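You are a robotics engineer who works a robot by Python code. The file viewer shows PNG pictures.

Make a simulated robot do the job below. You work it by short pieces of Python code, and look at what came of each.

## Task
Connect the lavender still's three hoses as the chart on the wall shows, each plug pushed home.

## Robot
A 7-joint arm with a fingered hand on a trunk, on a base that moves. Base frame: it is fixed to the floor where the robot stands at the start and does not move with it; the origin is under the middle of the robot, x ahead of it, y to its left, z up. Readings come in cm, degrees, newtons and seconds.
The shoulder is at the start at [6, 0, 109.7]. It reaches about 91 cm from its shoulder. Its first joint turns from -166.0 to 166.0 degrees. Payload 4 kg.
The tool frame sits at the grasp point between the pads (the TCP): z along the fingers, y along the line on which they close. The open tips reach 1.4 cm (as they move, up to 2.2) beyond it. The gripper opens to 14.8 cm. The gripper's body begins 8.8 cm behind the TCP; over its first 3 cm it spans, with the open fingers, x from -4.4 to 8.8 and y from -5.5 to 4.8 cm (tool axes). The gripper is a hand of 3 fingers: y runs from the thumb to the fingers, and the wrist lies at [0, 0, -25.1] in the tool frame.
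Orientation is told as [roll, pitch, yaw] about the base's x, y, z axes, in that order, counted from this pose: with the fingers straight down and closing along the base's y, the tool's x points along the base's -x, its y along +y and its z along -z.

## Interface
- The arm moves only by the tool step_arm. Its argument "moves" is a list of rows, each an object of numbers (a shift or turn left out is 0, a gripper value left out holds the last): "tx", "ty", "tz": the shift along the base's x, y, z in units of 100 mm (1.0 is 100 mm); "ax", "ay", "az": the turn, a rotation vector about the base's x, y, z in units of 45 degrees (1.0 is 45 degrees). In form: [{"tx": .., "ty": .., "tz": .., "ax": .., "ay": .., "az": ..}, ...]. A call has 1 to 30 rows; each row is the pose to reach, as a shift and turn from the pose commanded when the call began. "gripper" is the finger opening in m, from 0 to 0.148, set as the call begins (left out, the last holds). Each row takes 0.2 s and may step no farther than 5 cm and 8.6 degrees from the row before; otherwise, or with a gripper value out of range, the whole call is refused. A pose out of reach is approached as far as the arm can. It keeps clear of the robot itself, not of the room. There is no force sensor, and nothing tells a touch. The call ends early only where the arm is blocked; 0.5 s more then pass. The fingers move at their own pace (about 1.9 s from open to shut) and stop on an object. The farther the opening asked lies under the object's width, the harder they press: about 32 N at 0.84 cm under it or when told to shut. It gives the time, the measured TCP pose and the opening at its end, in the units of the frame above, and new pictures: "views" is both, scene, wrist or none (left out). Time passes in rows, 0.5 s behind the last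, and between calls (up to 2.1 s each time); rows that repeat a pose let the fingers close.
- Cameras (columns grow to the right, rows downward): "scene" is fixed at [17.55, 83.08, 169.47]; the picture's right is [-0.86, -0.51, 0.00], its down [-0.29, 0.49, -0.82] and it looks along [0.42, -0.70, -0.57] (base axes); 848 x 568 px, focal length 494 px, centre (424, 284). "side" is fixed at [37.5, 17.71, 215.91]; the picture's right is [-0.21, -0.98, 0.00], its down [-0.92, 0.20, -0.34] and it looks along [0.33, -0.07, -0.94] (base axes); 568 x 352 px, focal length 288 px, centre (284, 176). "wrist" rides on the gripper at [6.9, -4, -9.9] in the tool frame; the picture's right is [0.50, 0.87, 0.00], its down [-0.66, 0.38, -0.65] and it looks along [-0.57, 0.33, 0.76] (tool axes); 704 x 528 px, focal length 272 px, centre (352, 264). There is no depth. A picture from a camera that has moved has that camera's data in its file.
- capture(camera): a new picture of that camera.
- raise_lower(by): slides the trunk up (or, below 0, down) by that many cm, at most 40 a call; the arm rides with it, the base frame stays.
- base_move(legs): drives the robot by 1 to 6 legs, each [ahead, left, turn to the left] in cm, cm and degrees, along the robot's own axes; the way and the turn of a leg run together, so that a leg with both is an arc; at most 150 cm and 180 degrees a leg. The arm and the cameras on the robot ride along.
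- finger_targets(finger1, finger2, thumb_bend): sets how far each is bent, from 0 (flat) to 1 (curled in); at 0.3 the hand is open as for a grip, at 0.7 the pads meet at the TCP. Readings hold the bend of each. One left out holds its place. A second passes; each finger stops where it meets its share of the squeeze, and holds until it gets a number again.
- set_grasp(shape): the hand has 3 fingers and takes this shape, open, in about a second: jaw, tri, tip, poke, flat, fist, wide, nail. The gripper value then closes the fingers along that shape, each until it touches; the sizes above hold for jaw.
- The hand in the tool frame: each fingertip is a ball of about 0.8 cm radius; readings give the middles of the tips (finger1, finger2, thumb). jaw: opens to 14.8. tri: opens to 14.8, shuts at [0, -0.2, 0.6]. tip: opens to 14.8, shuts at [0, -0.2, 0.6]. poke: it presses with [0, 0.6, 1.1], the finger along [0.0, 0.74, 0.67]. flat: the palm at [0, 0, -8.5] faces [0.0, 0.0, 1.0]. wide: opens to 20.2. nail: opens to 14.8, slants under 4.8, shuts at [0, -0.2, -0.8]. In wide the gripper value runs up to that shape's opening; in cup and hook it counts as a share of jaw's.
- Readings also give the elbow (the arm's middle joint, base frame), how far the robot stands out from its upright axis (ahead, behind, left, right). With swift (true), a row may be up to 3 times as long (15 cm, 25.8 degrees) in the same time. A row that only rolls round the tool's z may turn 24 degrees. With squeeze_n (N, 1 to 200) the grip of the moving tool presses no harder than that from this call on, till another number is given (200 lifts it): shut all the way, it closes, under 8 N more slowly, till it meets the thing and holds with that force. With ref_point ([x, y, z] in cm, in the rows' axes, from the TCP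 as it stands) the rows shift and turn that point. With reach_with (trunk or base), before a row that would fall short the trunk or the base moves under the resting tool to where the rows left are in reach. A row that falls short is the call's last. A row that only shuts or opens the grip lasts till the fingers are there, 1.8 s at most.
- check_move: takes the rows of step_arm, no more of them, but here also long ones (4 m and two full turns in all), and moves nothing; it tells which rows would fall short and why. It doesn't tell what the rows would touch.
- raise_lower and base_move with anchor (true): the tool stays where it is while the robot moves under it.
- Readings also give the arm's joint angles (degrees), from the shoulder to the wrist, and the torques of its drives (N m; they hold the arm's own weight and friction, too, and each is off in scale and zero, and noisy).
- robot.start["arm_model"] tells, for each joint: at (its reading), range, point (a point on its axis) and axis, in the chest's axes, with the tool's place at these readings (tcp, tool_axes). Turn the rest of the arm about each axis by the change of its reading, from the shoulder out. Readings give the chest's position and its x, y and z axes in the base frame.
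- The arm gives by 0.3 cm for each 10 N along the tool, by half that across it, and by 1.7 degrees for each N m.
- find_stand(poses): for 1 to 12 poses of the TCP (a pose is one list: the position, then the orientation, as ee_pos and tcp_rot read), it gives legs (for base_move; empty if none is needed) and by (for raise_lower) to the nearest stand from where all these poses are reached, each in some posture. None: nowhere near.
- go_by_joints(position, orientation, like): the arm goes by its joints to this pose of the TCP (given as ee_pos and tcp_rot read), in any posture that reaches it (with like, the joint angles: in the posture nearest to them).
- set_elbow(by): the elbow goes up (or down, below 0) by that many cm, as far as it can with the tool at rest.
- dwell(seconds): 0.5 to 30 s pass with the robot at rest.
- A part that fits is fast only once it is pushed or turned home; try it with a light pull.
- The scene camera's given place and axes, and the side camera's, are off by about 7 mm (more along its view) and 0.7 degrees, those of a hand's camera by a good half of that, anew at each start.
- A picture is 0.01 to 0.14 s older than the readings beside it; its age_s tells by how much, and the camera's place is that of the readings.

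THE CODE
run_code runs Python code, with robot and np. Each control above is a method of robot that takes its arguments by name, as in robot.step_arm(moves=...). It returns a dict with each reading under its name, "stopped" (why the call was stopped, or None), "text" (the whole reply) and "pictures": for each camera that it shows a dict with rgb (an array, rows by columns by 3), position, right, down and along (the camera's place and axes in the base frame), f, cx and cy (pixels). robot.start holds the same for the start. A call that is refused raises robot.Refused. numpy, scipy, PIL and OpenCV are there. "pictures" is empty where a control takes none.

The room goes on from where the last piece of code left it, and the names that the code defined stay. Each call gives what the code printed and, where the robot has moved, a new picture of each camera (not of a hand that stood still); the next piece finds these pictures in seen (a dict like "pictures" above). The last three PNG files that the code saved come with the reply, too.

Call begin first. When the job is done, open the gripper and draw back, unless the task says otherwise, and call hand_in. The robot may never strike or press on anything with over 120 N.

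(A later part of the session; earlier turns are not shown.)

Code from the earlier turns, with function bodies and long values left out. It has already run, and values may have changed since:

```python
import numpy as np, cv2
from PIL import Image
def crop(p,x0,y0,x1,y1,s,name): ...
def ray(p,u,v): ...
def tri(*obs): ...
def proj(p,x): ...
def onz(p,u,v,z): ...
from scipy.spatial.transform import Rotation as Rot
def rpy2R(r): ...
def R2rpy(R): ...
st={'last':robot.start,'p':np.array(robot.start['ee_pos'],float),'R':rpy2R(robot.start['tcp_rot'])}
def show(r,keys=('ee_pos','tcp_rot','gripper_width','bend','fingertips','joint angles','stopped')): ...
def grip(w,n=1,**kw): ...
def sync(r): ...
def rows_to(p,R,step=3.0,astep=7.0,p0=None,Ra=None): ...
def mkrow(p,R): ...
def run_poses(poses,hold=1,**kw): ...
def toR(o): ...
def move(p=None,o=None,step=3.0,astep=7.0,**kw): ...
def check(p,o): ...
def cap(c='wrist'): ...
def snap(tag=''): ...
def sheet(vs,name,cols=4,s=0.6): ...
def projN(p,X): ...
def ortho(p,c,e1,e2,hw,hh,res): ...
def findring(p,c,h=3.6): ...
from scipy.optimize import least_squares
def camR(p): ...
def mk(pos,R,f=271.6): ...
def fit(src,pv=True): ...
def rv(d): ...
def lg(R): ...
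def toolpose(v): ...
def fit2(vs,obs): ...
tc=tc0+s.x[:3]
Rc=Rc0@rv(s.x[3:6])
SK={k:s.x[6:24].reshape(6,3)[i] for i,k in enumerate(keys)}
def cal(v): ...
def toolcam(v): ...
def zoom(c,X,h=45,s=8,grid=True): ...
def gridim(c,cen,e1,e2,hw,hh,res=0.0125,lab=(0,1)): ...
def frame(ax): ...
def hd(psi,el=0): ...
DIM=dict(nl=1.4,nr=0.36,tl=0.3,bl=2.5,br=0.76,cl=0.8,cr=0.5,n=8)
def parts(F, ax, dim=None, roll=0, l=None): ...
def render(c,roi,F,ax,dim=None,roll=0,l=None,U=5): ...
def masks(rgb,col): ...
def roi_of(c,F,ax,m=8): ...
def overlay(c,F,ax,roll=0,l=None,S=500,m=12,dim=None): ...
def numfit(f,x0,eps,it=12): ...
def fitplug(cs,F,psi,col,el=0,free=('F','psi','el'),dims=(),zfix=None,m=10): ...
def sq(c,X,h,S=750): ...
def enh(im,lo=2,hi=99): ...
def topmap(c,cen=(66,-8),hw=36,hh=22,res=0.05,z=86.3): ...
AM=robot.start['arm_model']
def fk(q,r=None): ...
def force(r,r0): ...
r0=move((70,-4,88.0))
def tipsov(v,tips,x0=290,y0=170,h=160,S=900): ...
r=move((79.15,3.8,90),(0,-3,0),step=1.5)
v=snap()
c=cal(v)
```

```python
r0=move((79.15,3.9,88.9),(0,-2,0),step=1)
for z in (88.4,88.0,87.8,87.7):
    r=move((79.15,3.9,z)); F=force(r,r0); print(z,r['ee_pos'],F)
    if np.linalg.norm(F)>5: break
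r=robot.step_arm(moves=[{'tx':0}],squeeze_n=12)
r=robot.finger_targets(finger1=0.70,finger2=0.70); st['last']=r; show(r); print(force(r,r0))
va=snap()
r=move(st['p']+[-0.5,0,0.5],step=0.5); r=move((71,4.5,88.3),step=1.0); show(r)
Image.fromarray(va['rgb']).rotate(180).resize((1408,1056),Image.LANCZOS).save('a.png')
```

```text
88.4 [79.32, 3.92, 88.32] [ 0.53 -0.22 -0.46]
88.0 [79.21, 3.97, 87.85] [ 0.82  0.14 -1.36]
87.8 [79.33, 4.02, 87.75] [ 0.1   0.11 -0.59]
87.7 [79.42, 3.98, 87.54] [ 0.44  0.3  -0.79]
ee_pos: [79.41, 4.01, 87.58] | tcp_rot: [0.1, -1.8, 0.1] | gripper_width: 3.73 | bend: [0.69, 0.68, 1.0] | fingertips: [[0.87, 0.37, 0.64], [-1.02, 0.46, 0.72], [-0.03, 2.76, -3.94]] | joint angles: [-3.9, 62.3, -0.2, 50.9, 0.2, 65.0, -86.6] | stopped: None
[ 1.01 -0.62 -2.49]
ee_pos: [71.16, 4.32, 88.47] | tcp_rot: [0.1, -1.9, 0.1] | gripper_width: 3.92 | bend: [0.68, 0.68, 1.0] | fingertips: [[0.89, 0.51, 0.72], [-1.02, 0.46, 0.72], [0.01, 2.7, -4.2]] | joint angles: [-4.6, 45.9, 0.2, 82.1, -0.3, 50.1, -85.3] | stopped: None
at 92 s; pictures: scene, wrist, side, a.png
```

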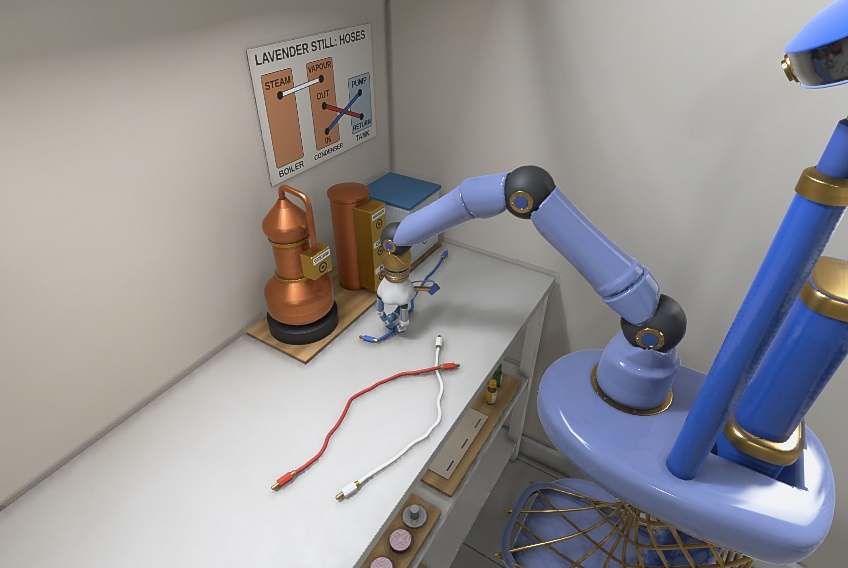

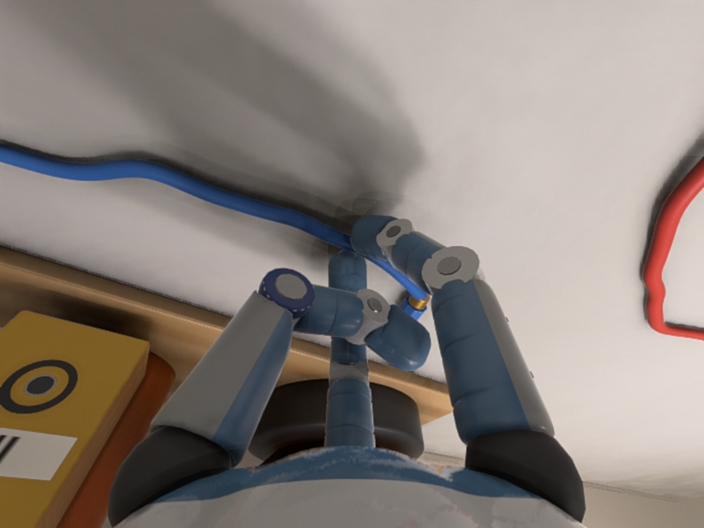

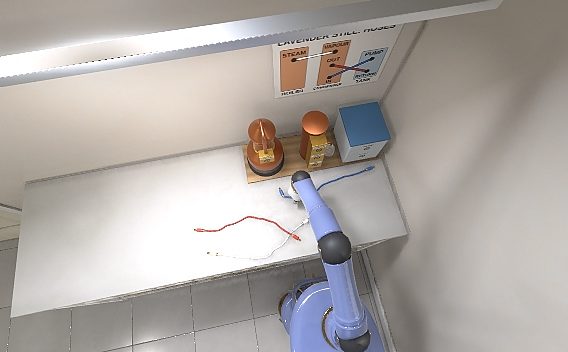

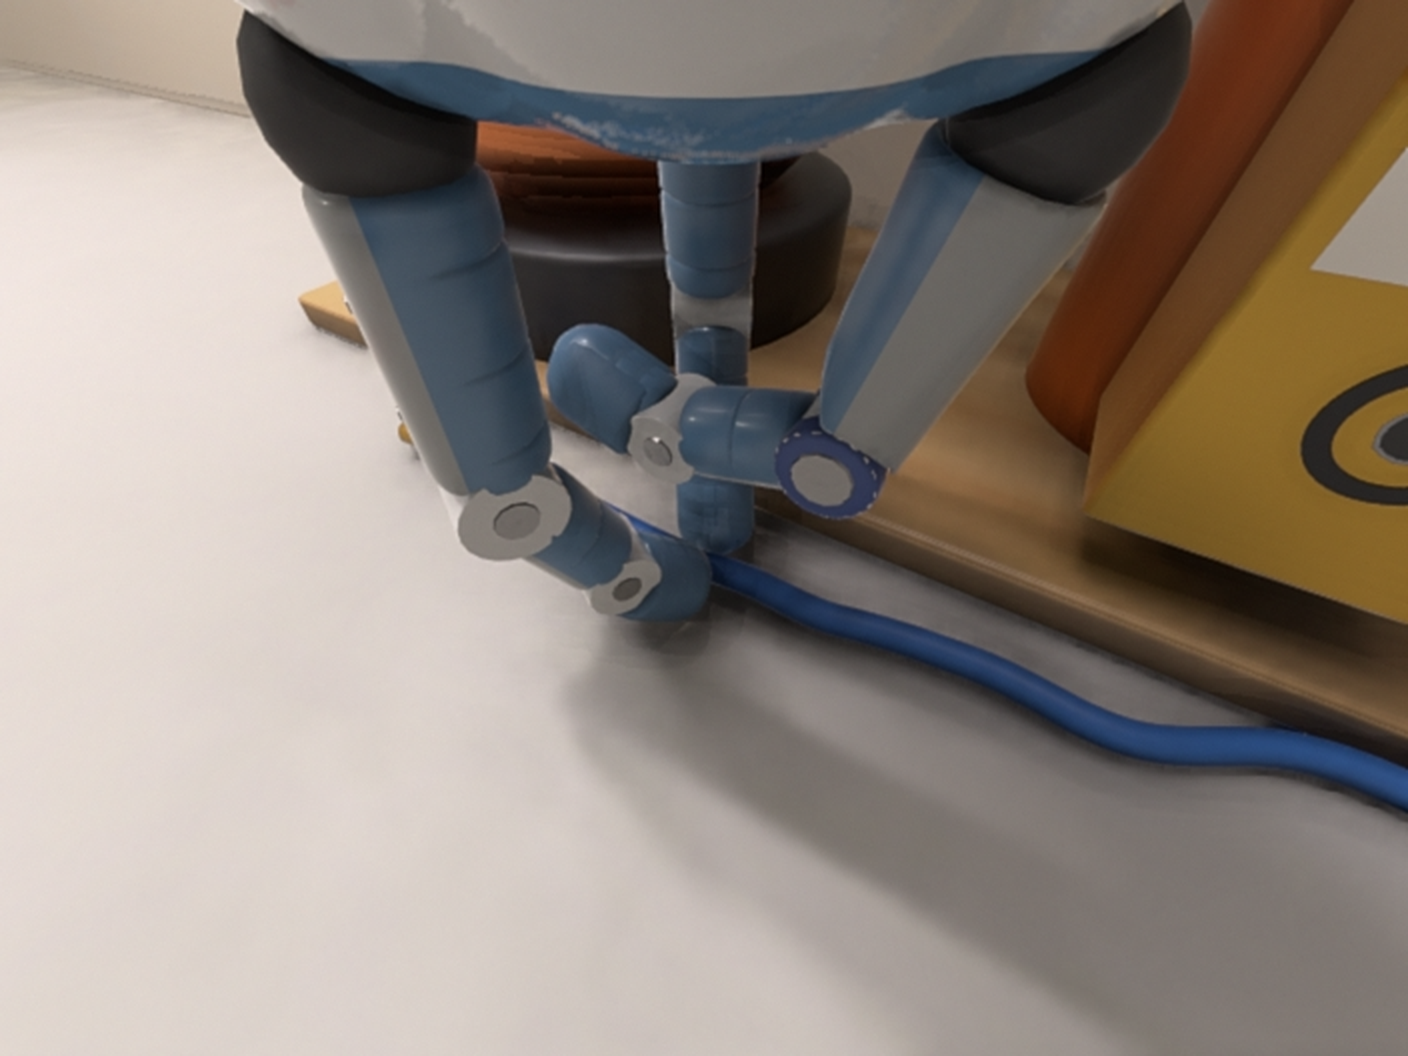

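```python
pts=[];o_s=[];o_d=[]
S0=robot.start['pictures']['scene'];D0=robot.start['pictures']['side']
for k in SK:
    g0={'VAP':(378.9,223.9),'OUT':(380.4,250.7),'IN':(381.8,275.6),'PUMP':(425.2,216.2),'RET':(425.0,239.7),'STEAM':(323.0,267.0)}[k]
    o_s.append((SK[k],g0))
wR=np.array([59.94,2.13,86.52]);rR=np.array([52.47,8.43,86.46])
o_s+= [(wR-hd(-64.7)*1.32,(438.8,341.8)),(rR-hd(-136.2,-12)*1.32,(449.5,365.8)),((79.75,12.7,86.5),(350.6,336.2)),((77.85,-34.0,86.5),(446.3,253.6))]
o_d=[(wR-hd(-64.7)*1.32,(305.8,220.8)),(rR-hd(-136.2,-12)*1.32,(296.3,237.5)),((79.75,12.7,86.5),(276,184.3)),((77.85,-34.0,86.5),(371.3,168.3)),(SK['STEAM'],(267,160)),(SK['VAP'],(319,150)),(SK['OUT'],(316.8,157.6)),(SK['IN'],(315,164.3)),(SK['PUMP'],(367.2,148.7)),(SK['RET'],(362.3,156))]
FX={}
for nm,p0,ob in (('scene',S0,o_s),('side',D0,o_d)):
    def mkc(x): 
        R=camR(p0)@rv(x[3:]);return dict(position=p0['position']+x[:3],right=R[:,0],down=R[:,1],along=R[:,2],f=p0['f'],cx=p0['cx'],cy=p0['cy'])
    s=least_squares(lambda x:np.r_[np.concatenate([(proj(mkc(x),X)-uv)/0.4 for X,uv in ob]),x[:3]/0.8,x[3:]/0.7],np.zeros(6))
    FX[nm]=mkc(s.x);print(nm,s.x,np.sqrt(np.mean(s.fun[:-6]**2))*0.4)
def fx(nm,p=None):
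    c=dict(FX[nm]);c['rgb']=(p or cap(nm))['rgb'];return c
def maps(name='m.png',cen=(66,12),hw=54,hh=22):
    Image.fromarray(np.vstack([topmap(fx(n),cen,hw,hh,0.075) for n in ('scene','side')])).save(name)
maps()
```

```text
scene [-1.49  0.05 -0.72 -0.44  0.07  0.41] 0.35746398361170534
side [-0.77  0.31 -0.84  0.15 -0.07  0.03] 0.4175441745984607
at 92 s; pictures: m.png
```

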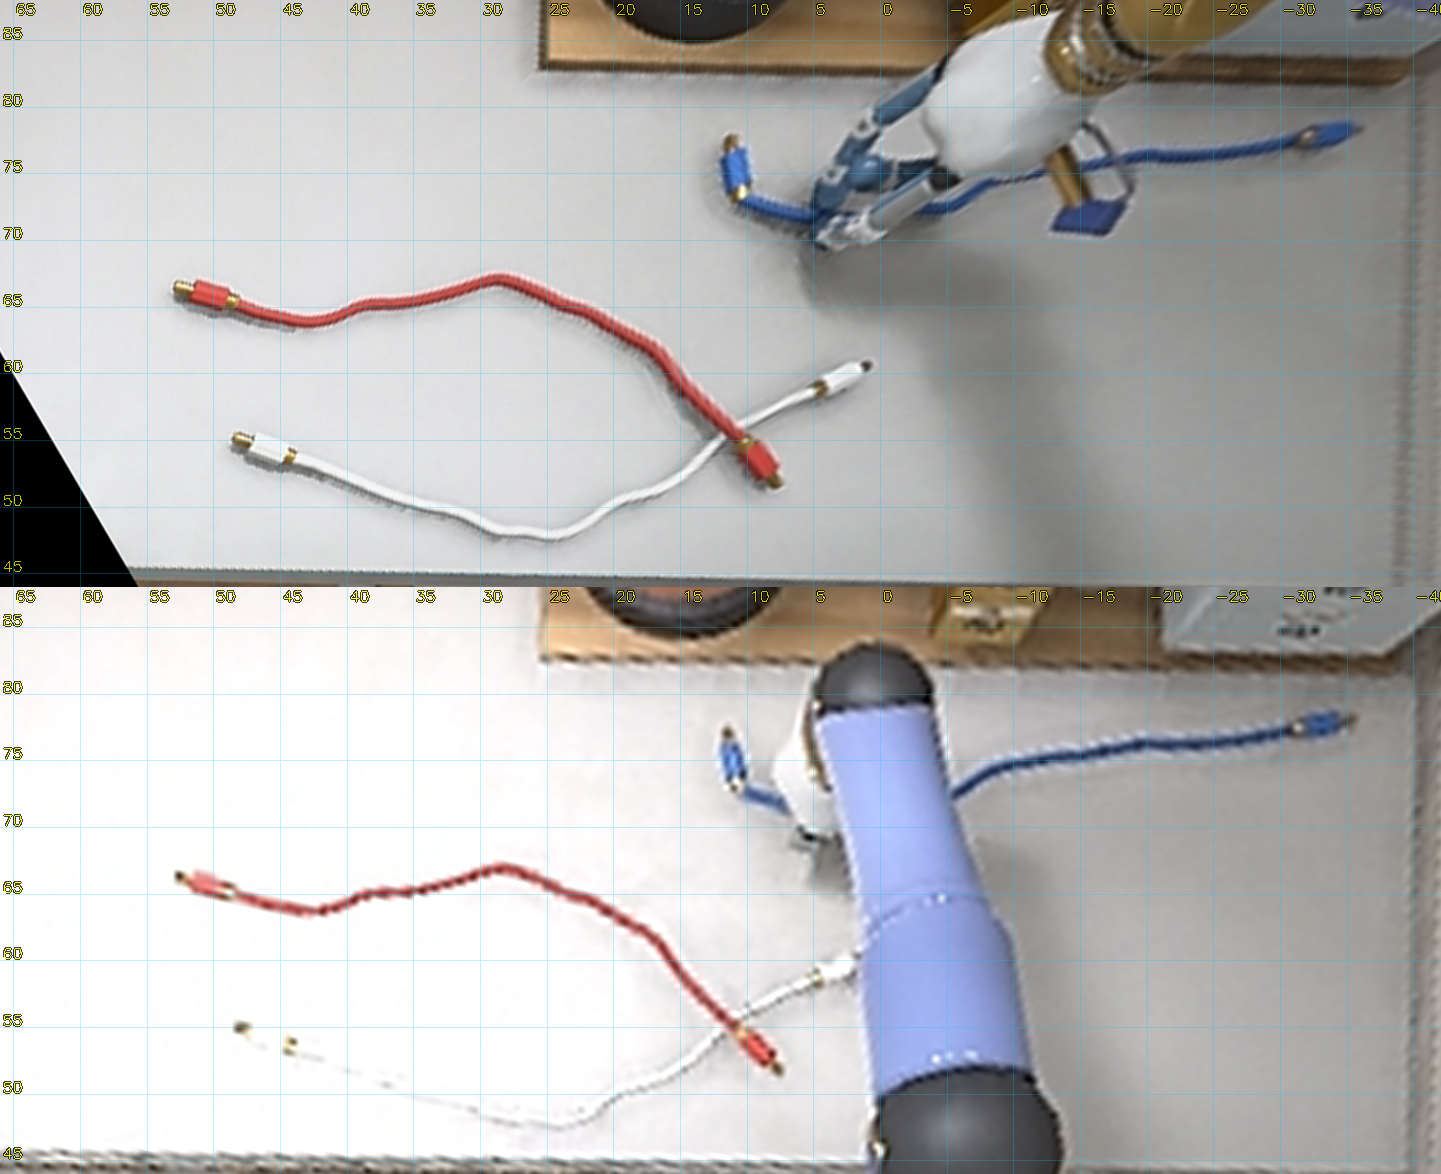

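```python
r=move((65.5,5.5,88.2),step=1.0); r=move((65.5,5.5,87.8),step=1.0)
r=robot.finger_targets(finger1=0.64,finger2=0.64)
r=move((65.5,5.5,96),step=2)
r=move((72,-24,94),(0,-5,0)); v=snap(); show(r)
maps()
Image.fromarray(topmap(cal(v),(75,-24),14,8,0.02,86.2)).save('a.png')
```

```text
ee_pos: [72.22, -23.9, 94.08] | tcp_rot: [0.2, -4.9, 0.0] | gripper_width: 3.59 | bend: [0.64, 0.64, 0.99] | fingertips: [[1.71, 0.99, 0.55], [-1.7, 0.99, 0.64], [-0.02, 2.84, -3.88]] | joint angles: [24.0, 49.8, 0.3, 63.8, 2.3, 62.2, -115.2] | stopped: None
at 101 s; pictures: scene, wrist, side, m.png, a.png
```

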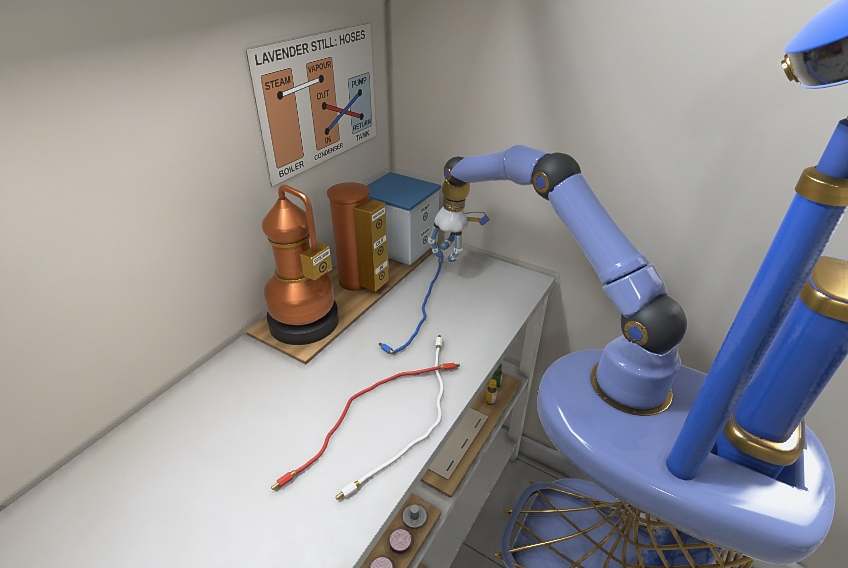

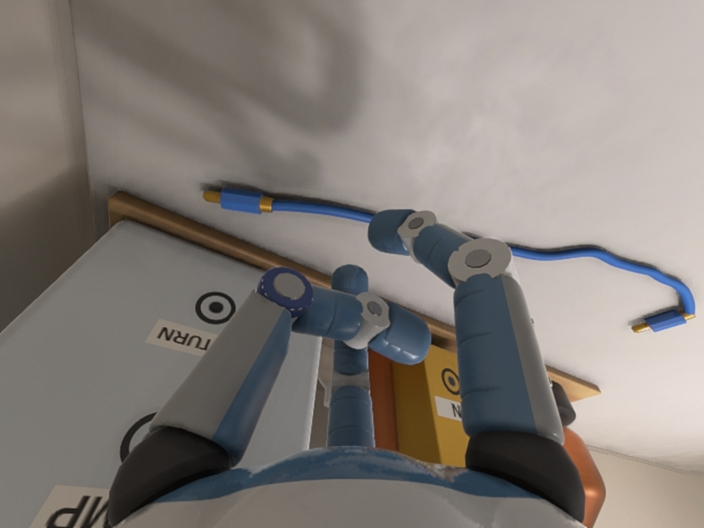

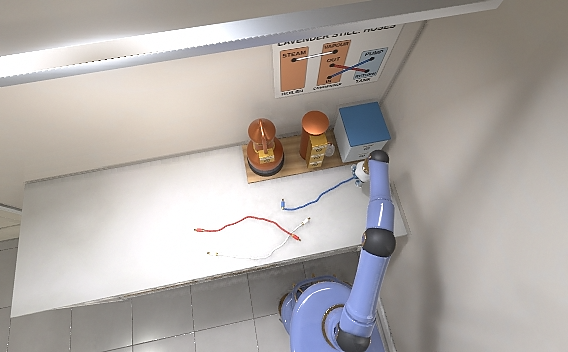

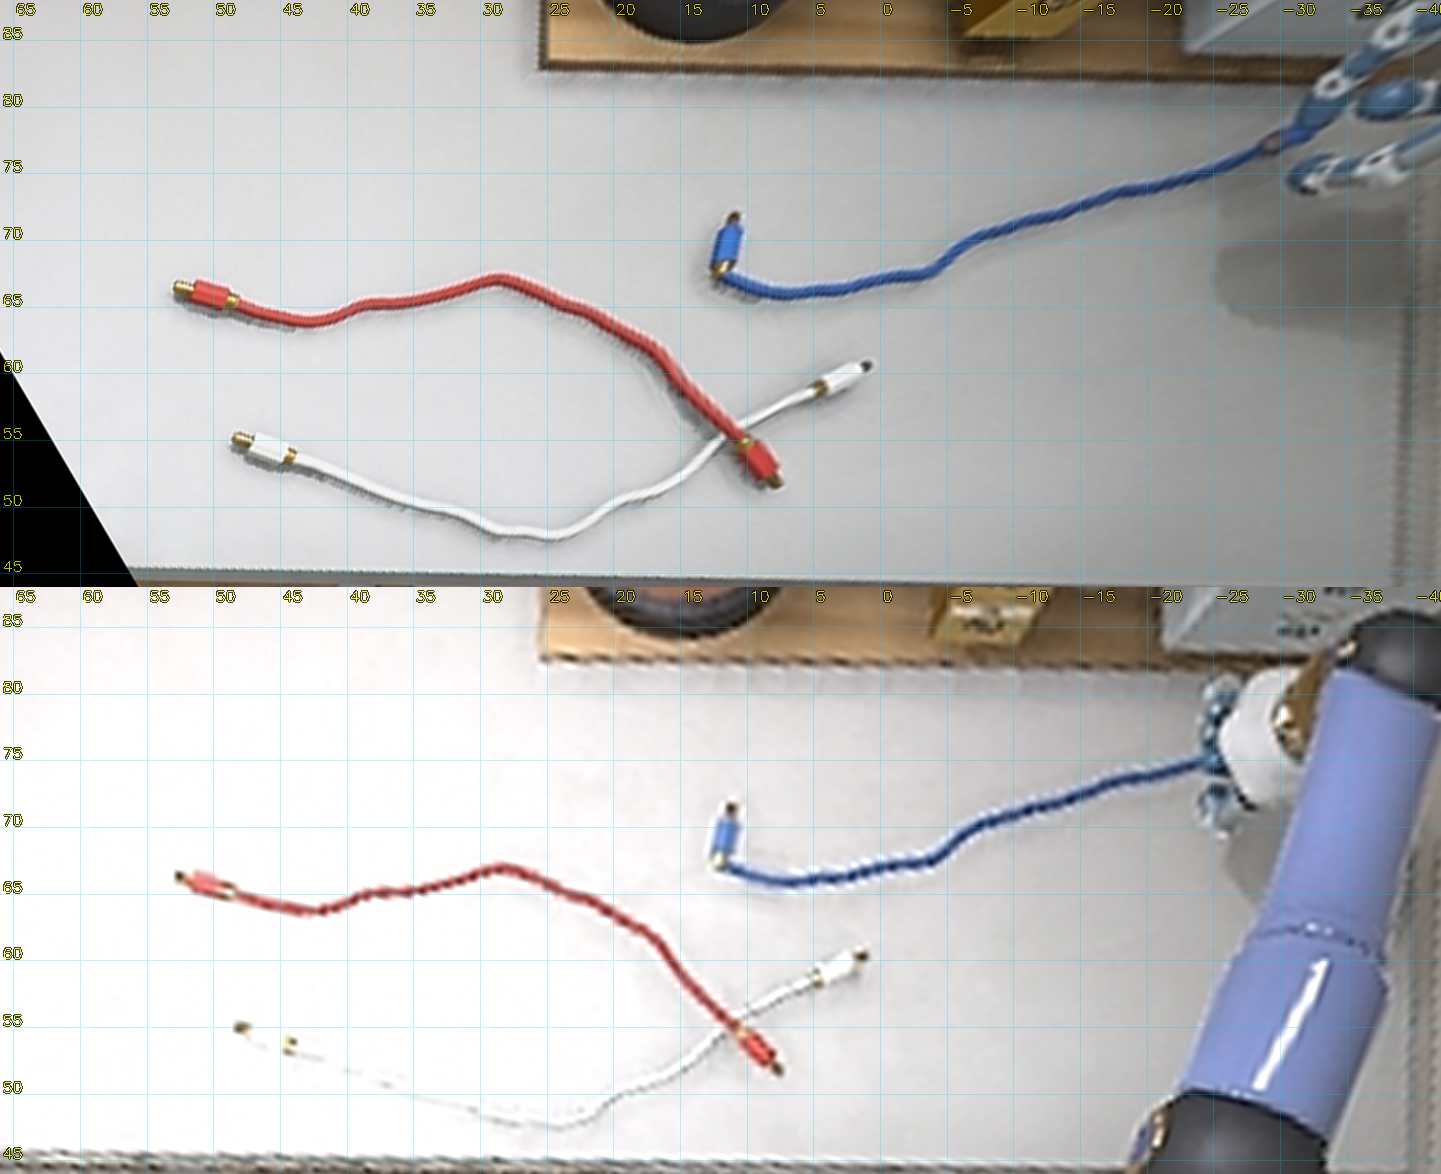

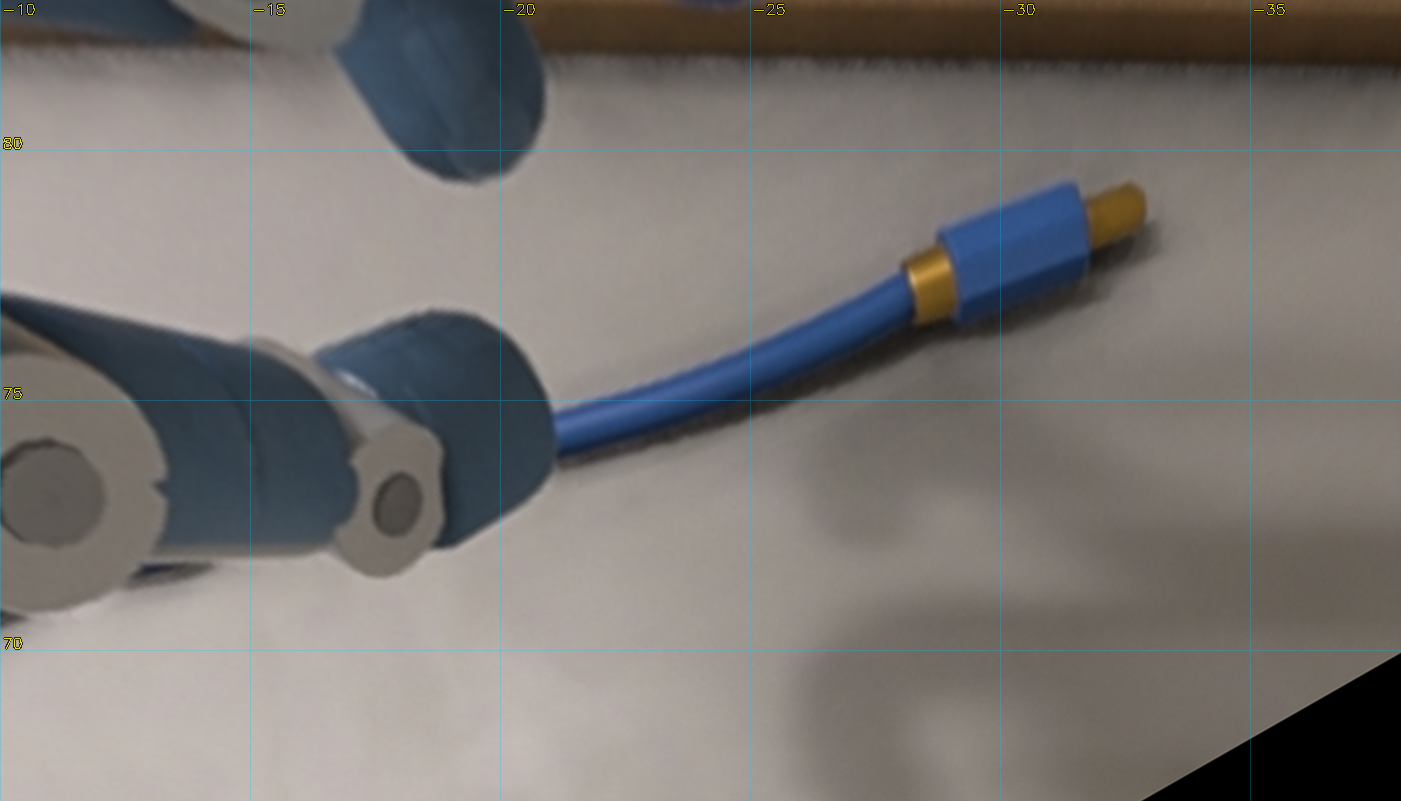

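```python
ZT=85.81; ZA=86.52
def graspR(psi,th,roll=0):
    n=hd(psi);u=np.array([0,0,1.]);t=np.radians(th)
    z=n*np.sin(t)-u*np.cos(t);e=n*np.cos(t)+u*np.sin(t);q=np.cross(z,e);c,s=np.cos(np.pi/6),0.5
    return np.stack([c*e-s*q,s*e+c*q,z],1)
E1=np.array([np.cos(np.pi/6),0.5,0]);PC=-0.97*E1+np.array([0,0,0.8])
def gpose(P,psi,th):
    R=graspR(psi,th);return np.array(P,float)-R@PC,R
def fing(**k):
    r=robot.finger_targets(**k);st['last']=r;return r
def showq(r): print(r['ee_pos'],r['tcp_rot'],'q',r['joint angles'],'elbow',r['elbow'],'trunk',r['trunk travel left (down, up)'],r['stopped'])
r=move((66,-5,98),(0,0,-70));showq(r)
r=fing(thumb_bend=0.61,finger2=0.61);r=fing(finger1=1.0);show(r)
r=move(*gpose((67,8,97),-8,10));showq(r)
r=move(*gpose((68,11,92),-8,38));showq(r);va=snap()
r=move(*gpose((67.5,11.3,89.5),-8,38),step=1.5);showq(r);vb=snap()
x,e,sd=fitplug([cal(va)],(70.8,11.2,ZA),-8,'blue',zfix=ZA);print(x,e,sd)
Image.fromarray(np.hstack([overlay(cal(v),x[:3],hd(x[3]),m=25) for v in (va,vb)])).save('a.png')
```

```text
[66.01, -5.11, 97.91] [0.1, 0.1, -70.1] q [-6.1, 32.5, -16.6, 89.5, 10.4, 59.6, -33.3] elbow [37.31, 0.82, 136.39] trunk [-53.2, 5.8] None
ee_pos: [66.02, -5.14, 97.91] | tcp_rot: [0.1, 0.1, -70.0] | gripper_width: 1.07 | bend: [0.79, 0.61, 0.62] | fingertips: [[-0.59, -0.41, -0.81], [-2.09, 1.13, 0.63], [0.03, -2.44, 0.6]] | joint angles: [-6.1, 32.5, -16.5, 89.4, 10.4, 59.6, -33.4] | stopped: None
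[67.98, 7.86, 98.02] [5.1, 8.5, -157.6] q [-36.9, 33.2, -36.7, 94.6, 22.1, 49.8, 61.1] elbow [34.07, 10.7, 136.31] trunk [-53.2, 5.8] None
[68.44, 10.91, 93.22] [20.9, 32.3, -152.2] q [-50.2, 31.9, -36.9, 119.6, 24.7, 0.1, 66.8] elbow [30.73, 14.31, 136.5] trunk [-53.2, 5.8] None
[67.83, 11.21, 90.71] [21.0, 32.3, -152.0] q [-47.5, 34.3, -32.4, 120.8, 25.2, -4.2, 67.3] elbow [31.86, 14.37, 135.57] trunk [-53.2, 5.8] None
[70.51 11.43 86.52 -8.66 -0.1 ] 687.4186392119766 [0.01 0.02 0.01 0.46 0.48]
at 111 s; pictures: scene, wrist, side, a.png
```

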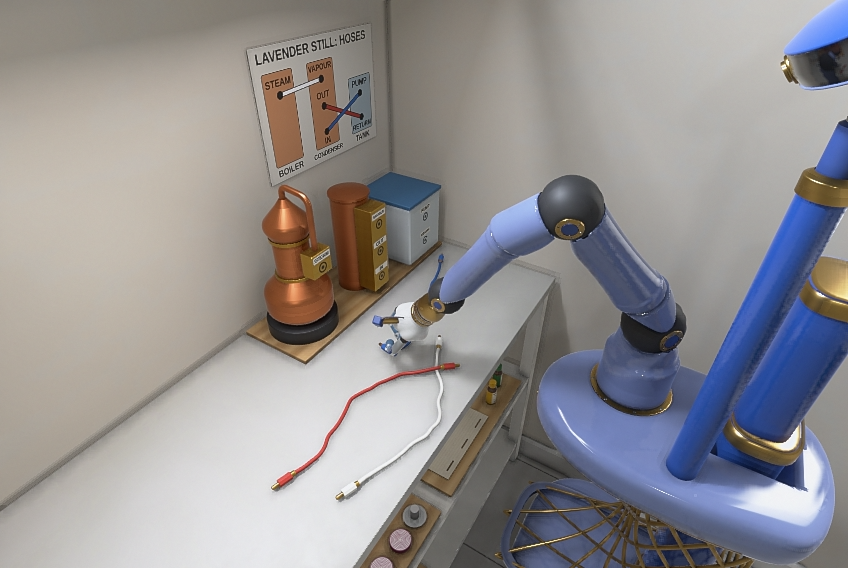

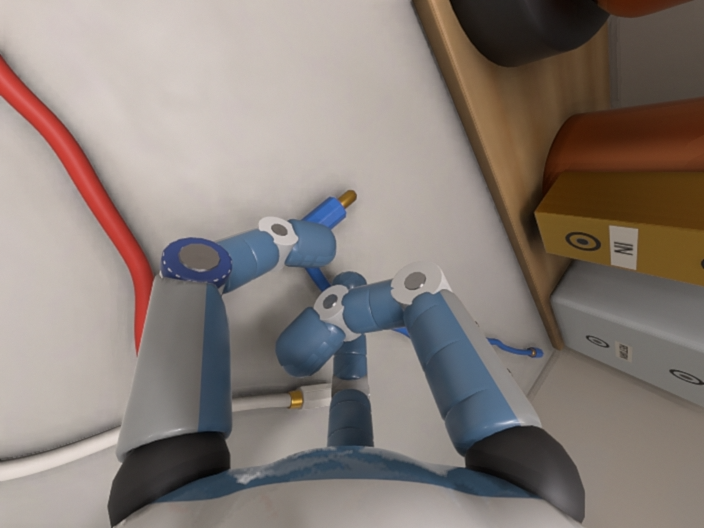

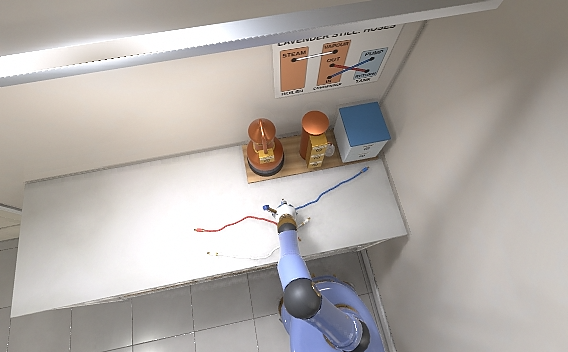

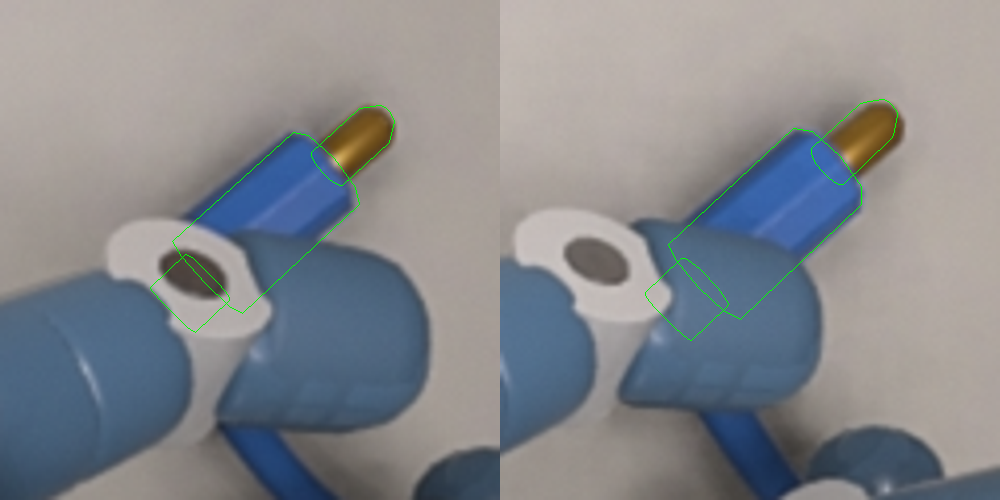

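```python
r=move(st['p']+[-2.5,0,3],step=1.5)
r=robot.raise_lower(by=-14,anchor=True); showq(r); print(st['p']); sync(r)
def masks(rgb,col):
    f=rgb.astype(np.float32);R,G,B=f[...,0],f[...,1],f[...,2];M=f.max(-1)+8
    brass=np.clip(((G-B)/M-0.10)/0.32,0,1)*np.clip((G/(R+1)-0.42)/0.12,0,1)
    if col=='red': body=np.clip(((R-G)/M-0.14)/0.33,0,1)*(1-brass)
    elif col=='blue': body=np.clip(((B-R)/M+0.05)/0.52,0,1)
    else: body=None
    return brass,body
def fingermask(tips,which=(2,),grow=0.12):
    m=np.zeros((528,704),np.uint8);c=mk(tc,Rc);ph=np.linspace(0,2*np.pi,24)
    for i in which:
        e=[E1,E1*[-1,1,1],np.array([0,-1.,0])][i];r=np.array(tips[i])@e
        ch=[(r+0.17,0.8,0.98),(r+1.5,-0.45,1.05),(r*0.45+3.4,-3.3,1.05),(3.6,-8.5,1.1)]
        rings=[]
        for a,z,rad in ch:
            t=a*e+[0,0,z];_,l,u=frame(t-tc);rings.append(projN(c,t+(rad+grow)*(np.cos(ph)[:,None]*l+np.sin(ph)[:,None]*u)))
        for a,b in zip(rings,rings[1:]): cv2.fillConvexPoly(m,cv2.convexHull(np.vstack([a,b]).round().astype(np.int32)),1)
    return m
def fitplug2(vs,F,psi,col,el=0,zfix=None,m=10,which=(2,1),prior=None):
    cs=[cal(v) for v in vs]
    F=np.array(F,float);rois=[roi_of(c,F,hd(psi,el),m) for c in cs]
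    Ms=[[None if q is None else cv2.GaussianBlur(q,(0,0),0.6) for q in masks(c['rgb'][r[1]:r[3],r[0]:r[2]],col)] for c,r in zip(cs,rois)]
    Ws=[1.0-fingermask(v['tips'],which)[r[1]:r[3],r[0]:r[2]] for v,r in zip(vs,rois)]
    def f(x):
        out=[]
        for c,r,(b,bd),w in zip(cs,rois,Ms,Ws):
            im=render(c,r,x[:3],hd(x[3],x[4]))
            out.append(((im[...,0]-b)*w).ravel())
            if bd is not None: out.append(((im[...,1]+im[...,2]-bd)*w).ravel()*0.8)
        if zfix is not None: out.append([(x[2]-zfix)*100,x[4]*2])
        if prior is not None: out.append(prior(x))
        return np.concatenate(out)
    return numfit(f,np.r_[F,psi,el],[.04]*3+[1,1.5])
def ovs(vs,x,name='a.png',m=25): Image.fromarray(np.hstack([overlay(cal(v),x[:3],hd(x[3],x[4]),m=m) for v in vs])).save(name)
r=move(*gpose((63.5,11.5,90),-8,38),step=1.5);showq(r);vc=snap()
for vs in ([va],[vb],[vc]):
    x,e,sd=fitplug2(vs,(70.5,11.4,ZA),-8,'blue',zfix=ZA);print(x,e,sd)
ovs([va,vb,vc],x)
im=vc['rgb'].copy();im[fingermask(vc['tips'],(1,2))>0]//=2;Image.fromarray(im).save('b.png')
```

```text
[65.27, 11.25, 93.77] [21.6, 32.4, -151.7] q [-87.4, 22.9, -77.9, 117.4, 18.2, 22.4, 70.8] elbow [20.36, 13.53, 126.67] trunk [-39.2, 19.8] None
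[65.27 11.26 93.73]
[63.87, 11.45, 91.1] [21.1, 32.3, -151.9] q [-87.8, 22.9, -76.2, 122.1, 19.5, 17.7, 71.0] elbow [20.16, 13.71, 126.55] trunk [-39.2, 19.8] None
[ 70.47  11.47  86.52 -12.73  -0.14] 75.09803508210545 [0.02 0.02 0.01 1.08 0.49]
[ 70.52  11.38  86.52 -12.88  -0.18] 131.13158380832368 [0.02 0.02 0.01 1.11 0.49]
[ 70.54  11.41  86.52 -10.85  -0.06] 334.1195087287779 [0.02 0.02 0.01 0.39 0.45]
at 116 s; pictures: scene, wrist, side, a.png, b.png
```

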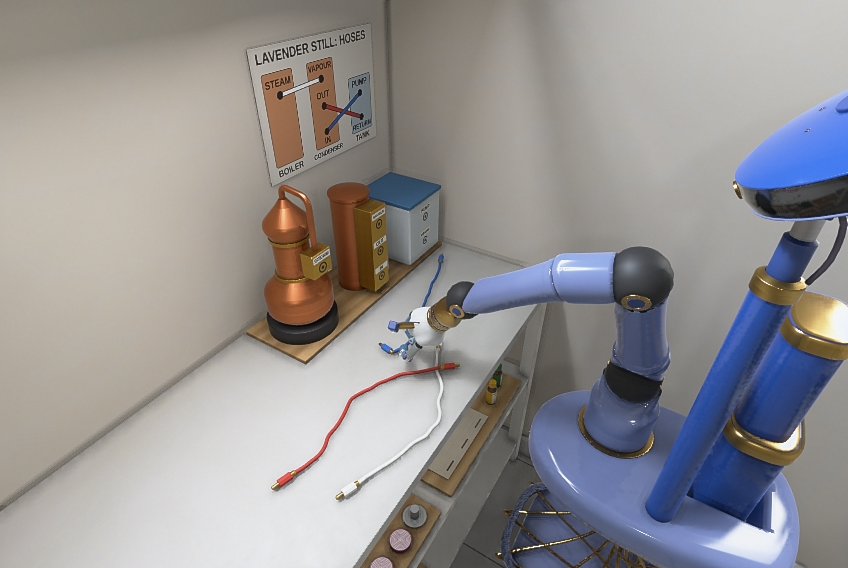

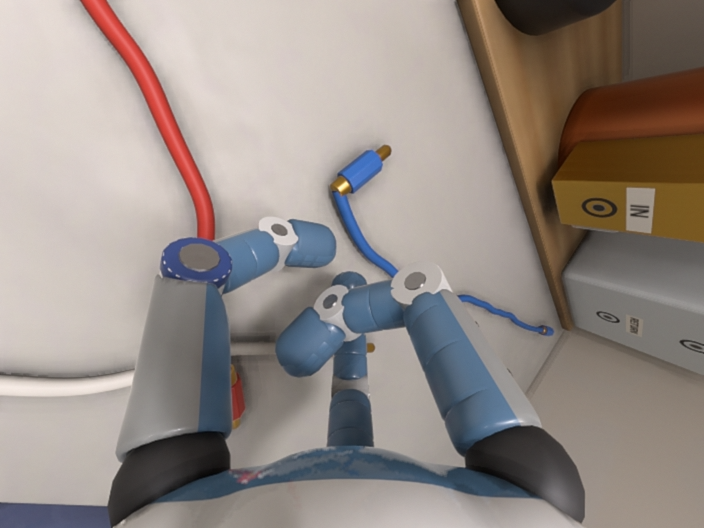

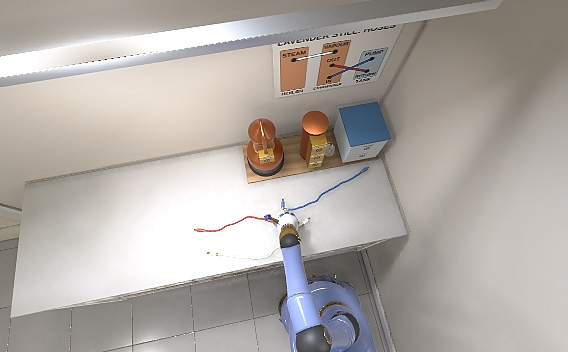

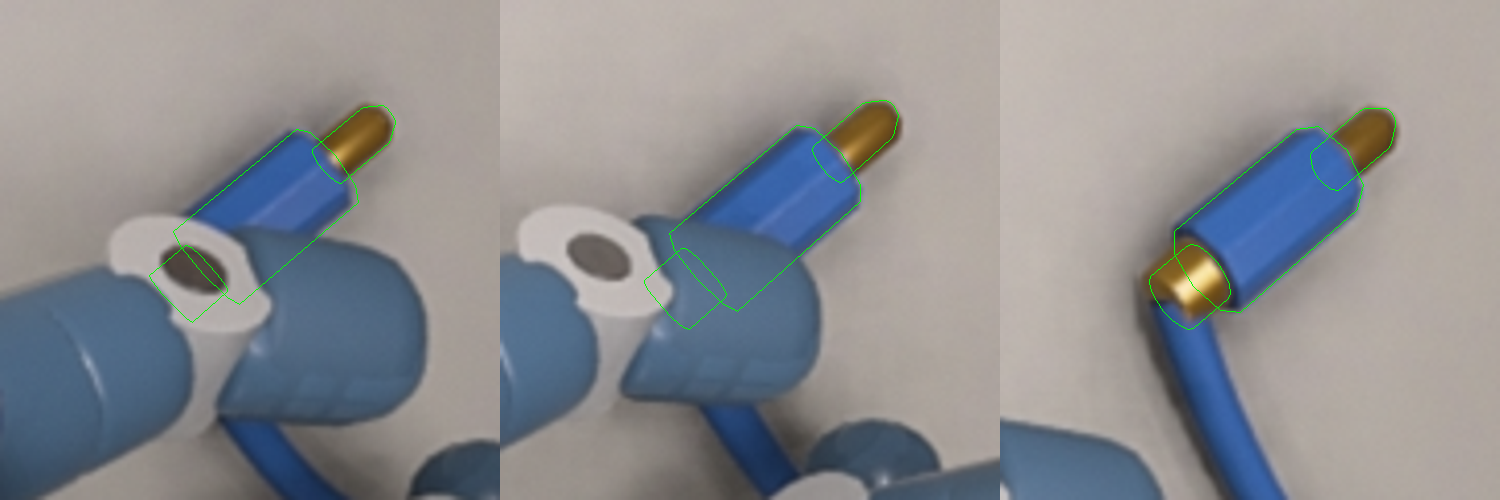

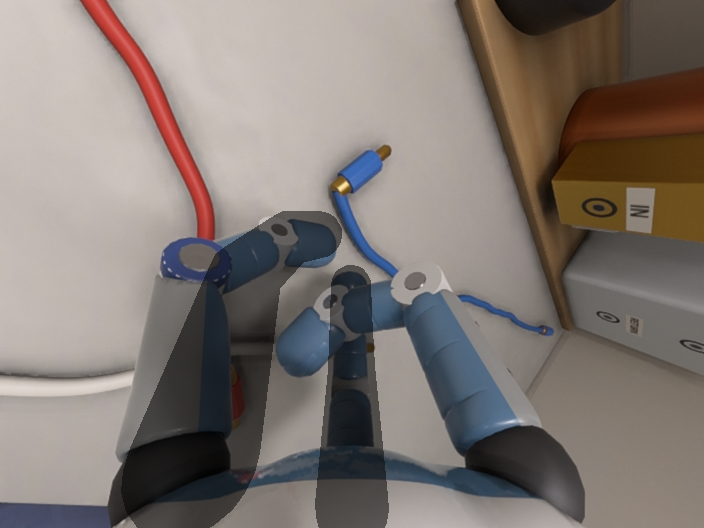

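```python
def offs(v): return toolpose(v)[0]-v['cp']
def descend(P,psi,th,off,z0=88.6):
    r0=move(gpose((P[0],P[1],z0),psi,th)[0]-off,graspR(psi,th),step=1.2)
    r0=move(gpose((P[0],P[1],z0-0.8),psi,th)[0]-off,step=1.2)
    for z in (87.3,87.05,86.9,86.8,86.7):
        r=move(gpose((P[0],P[1],z),psi,th)[0]-off);F=force(r,r0);print(z,np.array(r['ee_pos'])+st['R']@PC,F)
        if F[2]<-3: break
    return r0
F0=np.array([70.52,11.41,ZA]);psi=-11.3;th=38
P=F0-1.7*hd(psi)
r=move(*gpose((P[0],P[1],90),psi,th),step=1.5);v=snap();off=offs(v);print(off)
r0=descend(P,psi,th,off);v=snap()
x,e,sd=fitplug2([v],F0,psi,'blue',zfix=ZA);print(x,e,sd);ovs([v],x)
c=cal(v);print('pinch centre',c['tp']+c['tR']@PC,'want',x[:3]-1.7*hd(x[3]))
```

```text
[ 0.12 -0.08 -0.12]
87.3 [68.83 11.79 87.2 ] [ 3.82  0.11 -2.89]
87.05 [68.87 11.75 87.  ] [ 1.56 -0.19 -1.76]
86.9 [68.9  11.87 86.98] [ 2.09  0.08 -3.08]
[ 70.47  11.32  86.52 -10.63   0.19] 384.358235121628 [0.01 0.02 0.01 0.43 0.47]
pinch centre [68.85 11.83 86.97] want [68.8  11.64 86.52]
at 120 s; pictures: scene, wrist, side, a.png
```

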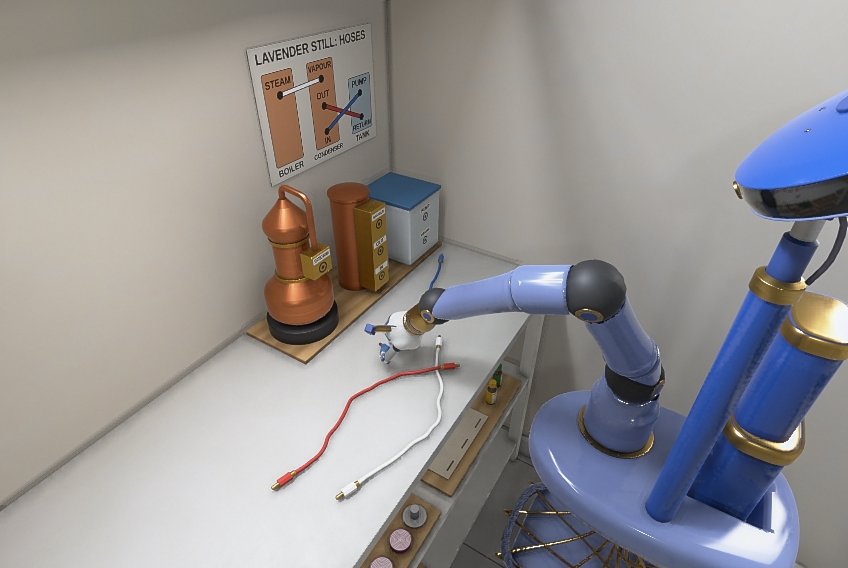

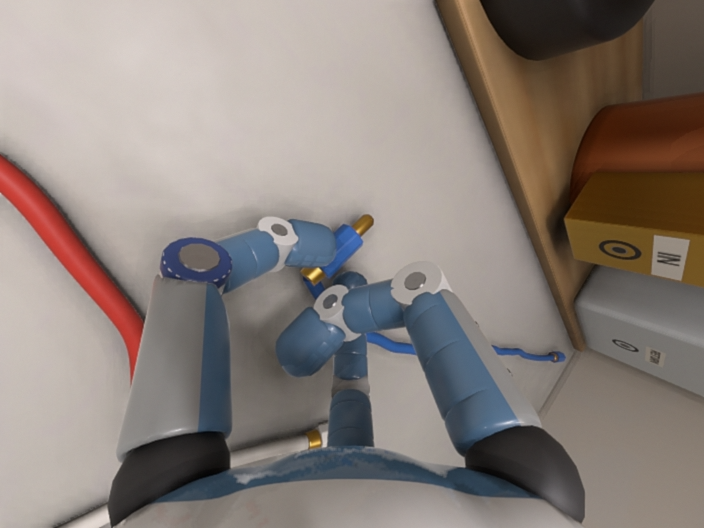

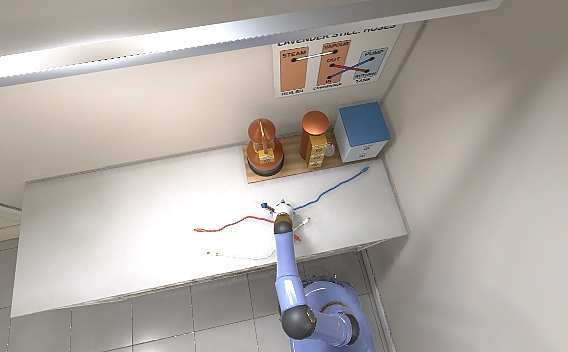

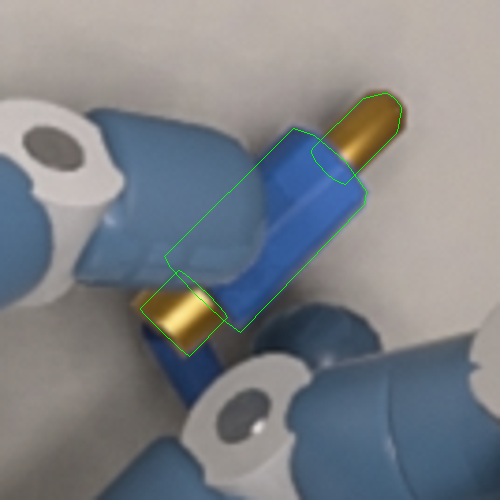

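```python
r=move(st['p']+[0,-0.12,0.05],hold=0)
r=fing(thumb_bend=0.635,finger2=0.635);show(r);print(force(r,r0))
r=move(st['p']+[0,0,-0.2],squeeze_n=32);print(force(r,r0),np.array(r['ee_pos'])+st['R']@PC)
r=fing(thumb_bend=0.70,finger2=0.70);show(r);print(force(r,r0),np.array(r['ee_pos'])+st['R']@PC);v1=snap()
r=move(st['p']+[0,0,1.5],step=0.5);show(r);v2=snap()
r=move(st['p']+[0,0,4],step=1);show(r);v3=snap()
def inhand(v,x0=290,y0=190,h=120,S=500): return np.array(Image.fromarray(v['rgb']).crop((x0,y0,x0+h,y0+h)).resize((S,S),Image.BICUBIC))
Image.fromarray(np.hstack([inhand(v) for v in (v1,v2,v3)])).save('a.png')
```

```text
ee_pos: [69.11, 11.72, 88.24] | tcp_rot: [21.1, 32.0, -155.0] | gripper_width: 3.07 | bend: [1.0, 0.63, 0.64] | fingertips: [[-1.75, -1.12, -4.68], [-1.85, 0.96, 0.62], [-0.06, -1.17, -0.28]] | joint angles: [-69.2, 30.6, -60.5, 113.1, 26.3, 17.9, 68.8] | stopped: None
[ 1.6  -0.03 -1.46]
[ 2.66 -0.09 -2.82] [68.93 11.71 86.87]
ee_pos: [69.16, 11.59, 88.06] | tcp_rot: [21.2, 32.2, -155.4] | gripper_width: 3.39 | bend: [1.0, 0.67, 0.76] | fingertips: [[-1.75, -1.12, -4.68], [-0.99, 0.37, 0.9], [-0.02, 0.22, -0.17]] | joint angles: [-69.4, 31.2, -60.7, 113.1, 26.4, 17.6, 69.3] | stopped: None
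[ 0.28  0.65 -2.86] [68.89 11.64 86.83]
ee_pos: [69.02, 11.66, 89.53] | tcp_rot: [21.1, 32.1, -155.3] | gripper_width: 3.47 | bend: [1.0, 0.68, 0.73] | fingertips: [[-1.75, -1.12, -4.68], [-1.05, -0.04, 0.85], [-0.09, -0.18, -0.11]] | joint angles: [-71.4, 30.4, -63.3, 112.1, 25.2, 20.0, 70.1] | stopped: None
ee_pos: [69.01, 11.66, 93.69] | tcp_rot: [21.1, 32.1, -155.3] | gripper_width: 3.48 | bend: [1.0, 0.68, 0.73] | fingertips: [[-1.75, -1.12, -4.68], [-1.05, -0.04, 0.85], [-0.09, -0.18, -0.11]] | joint angles: [-75.9, 28.5, -69.5, 108.9, 21.9, 26.3, 71.9] | stopped: None
at 126 s; pictures: scene, wrist, side, a.png
```

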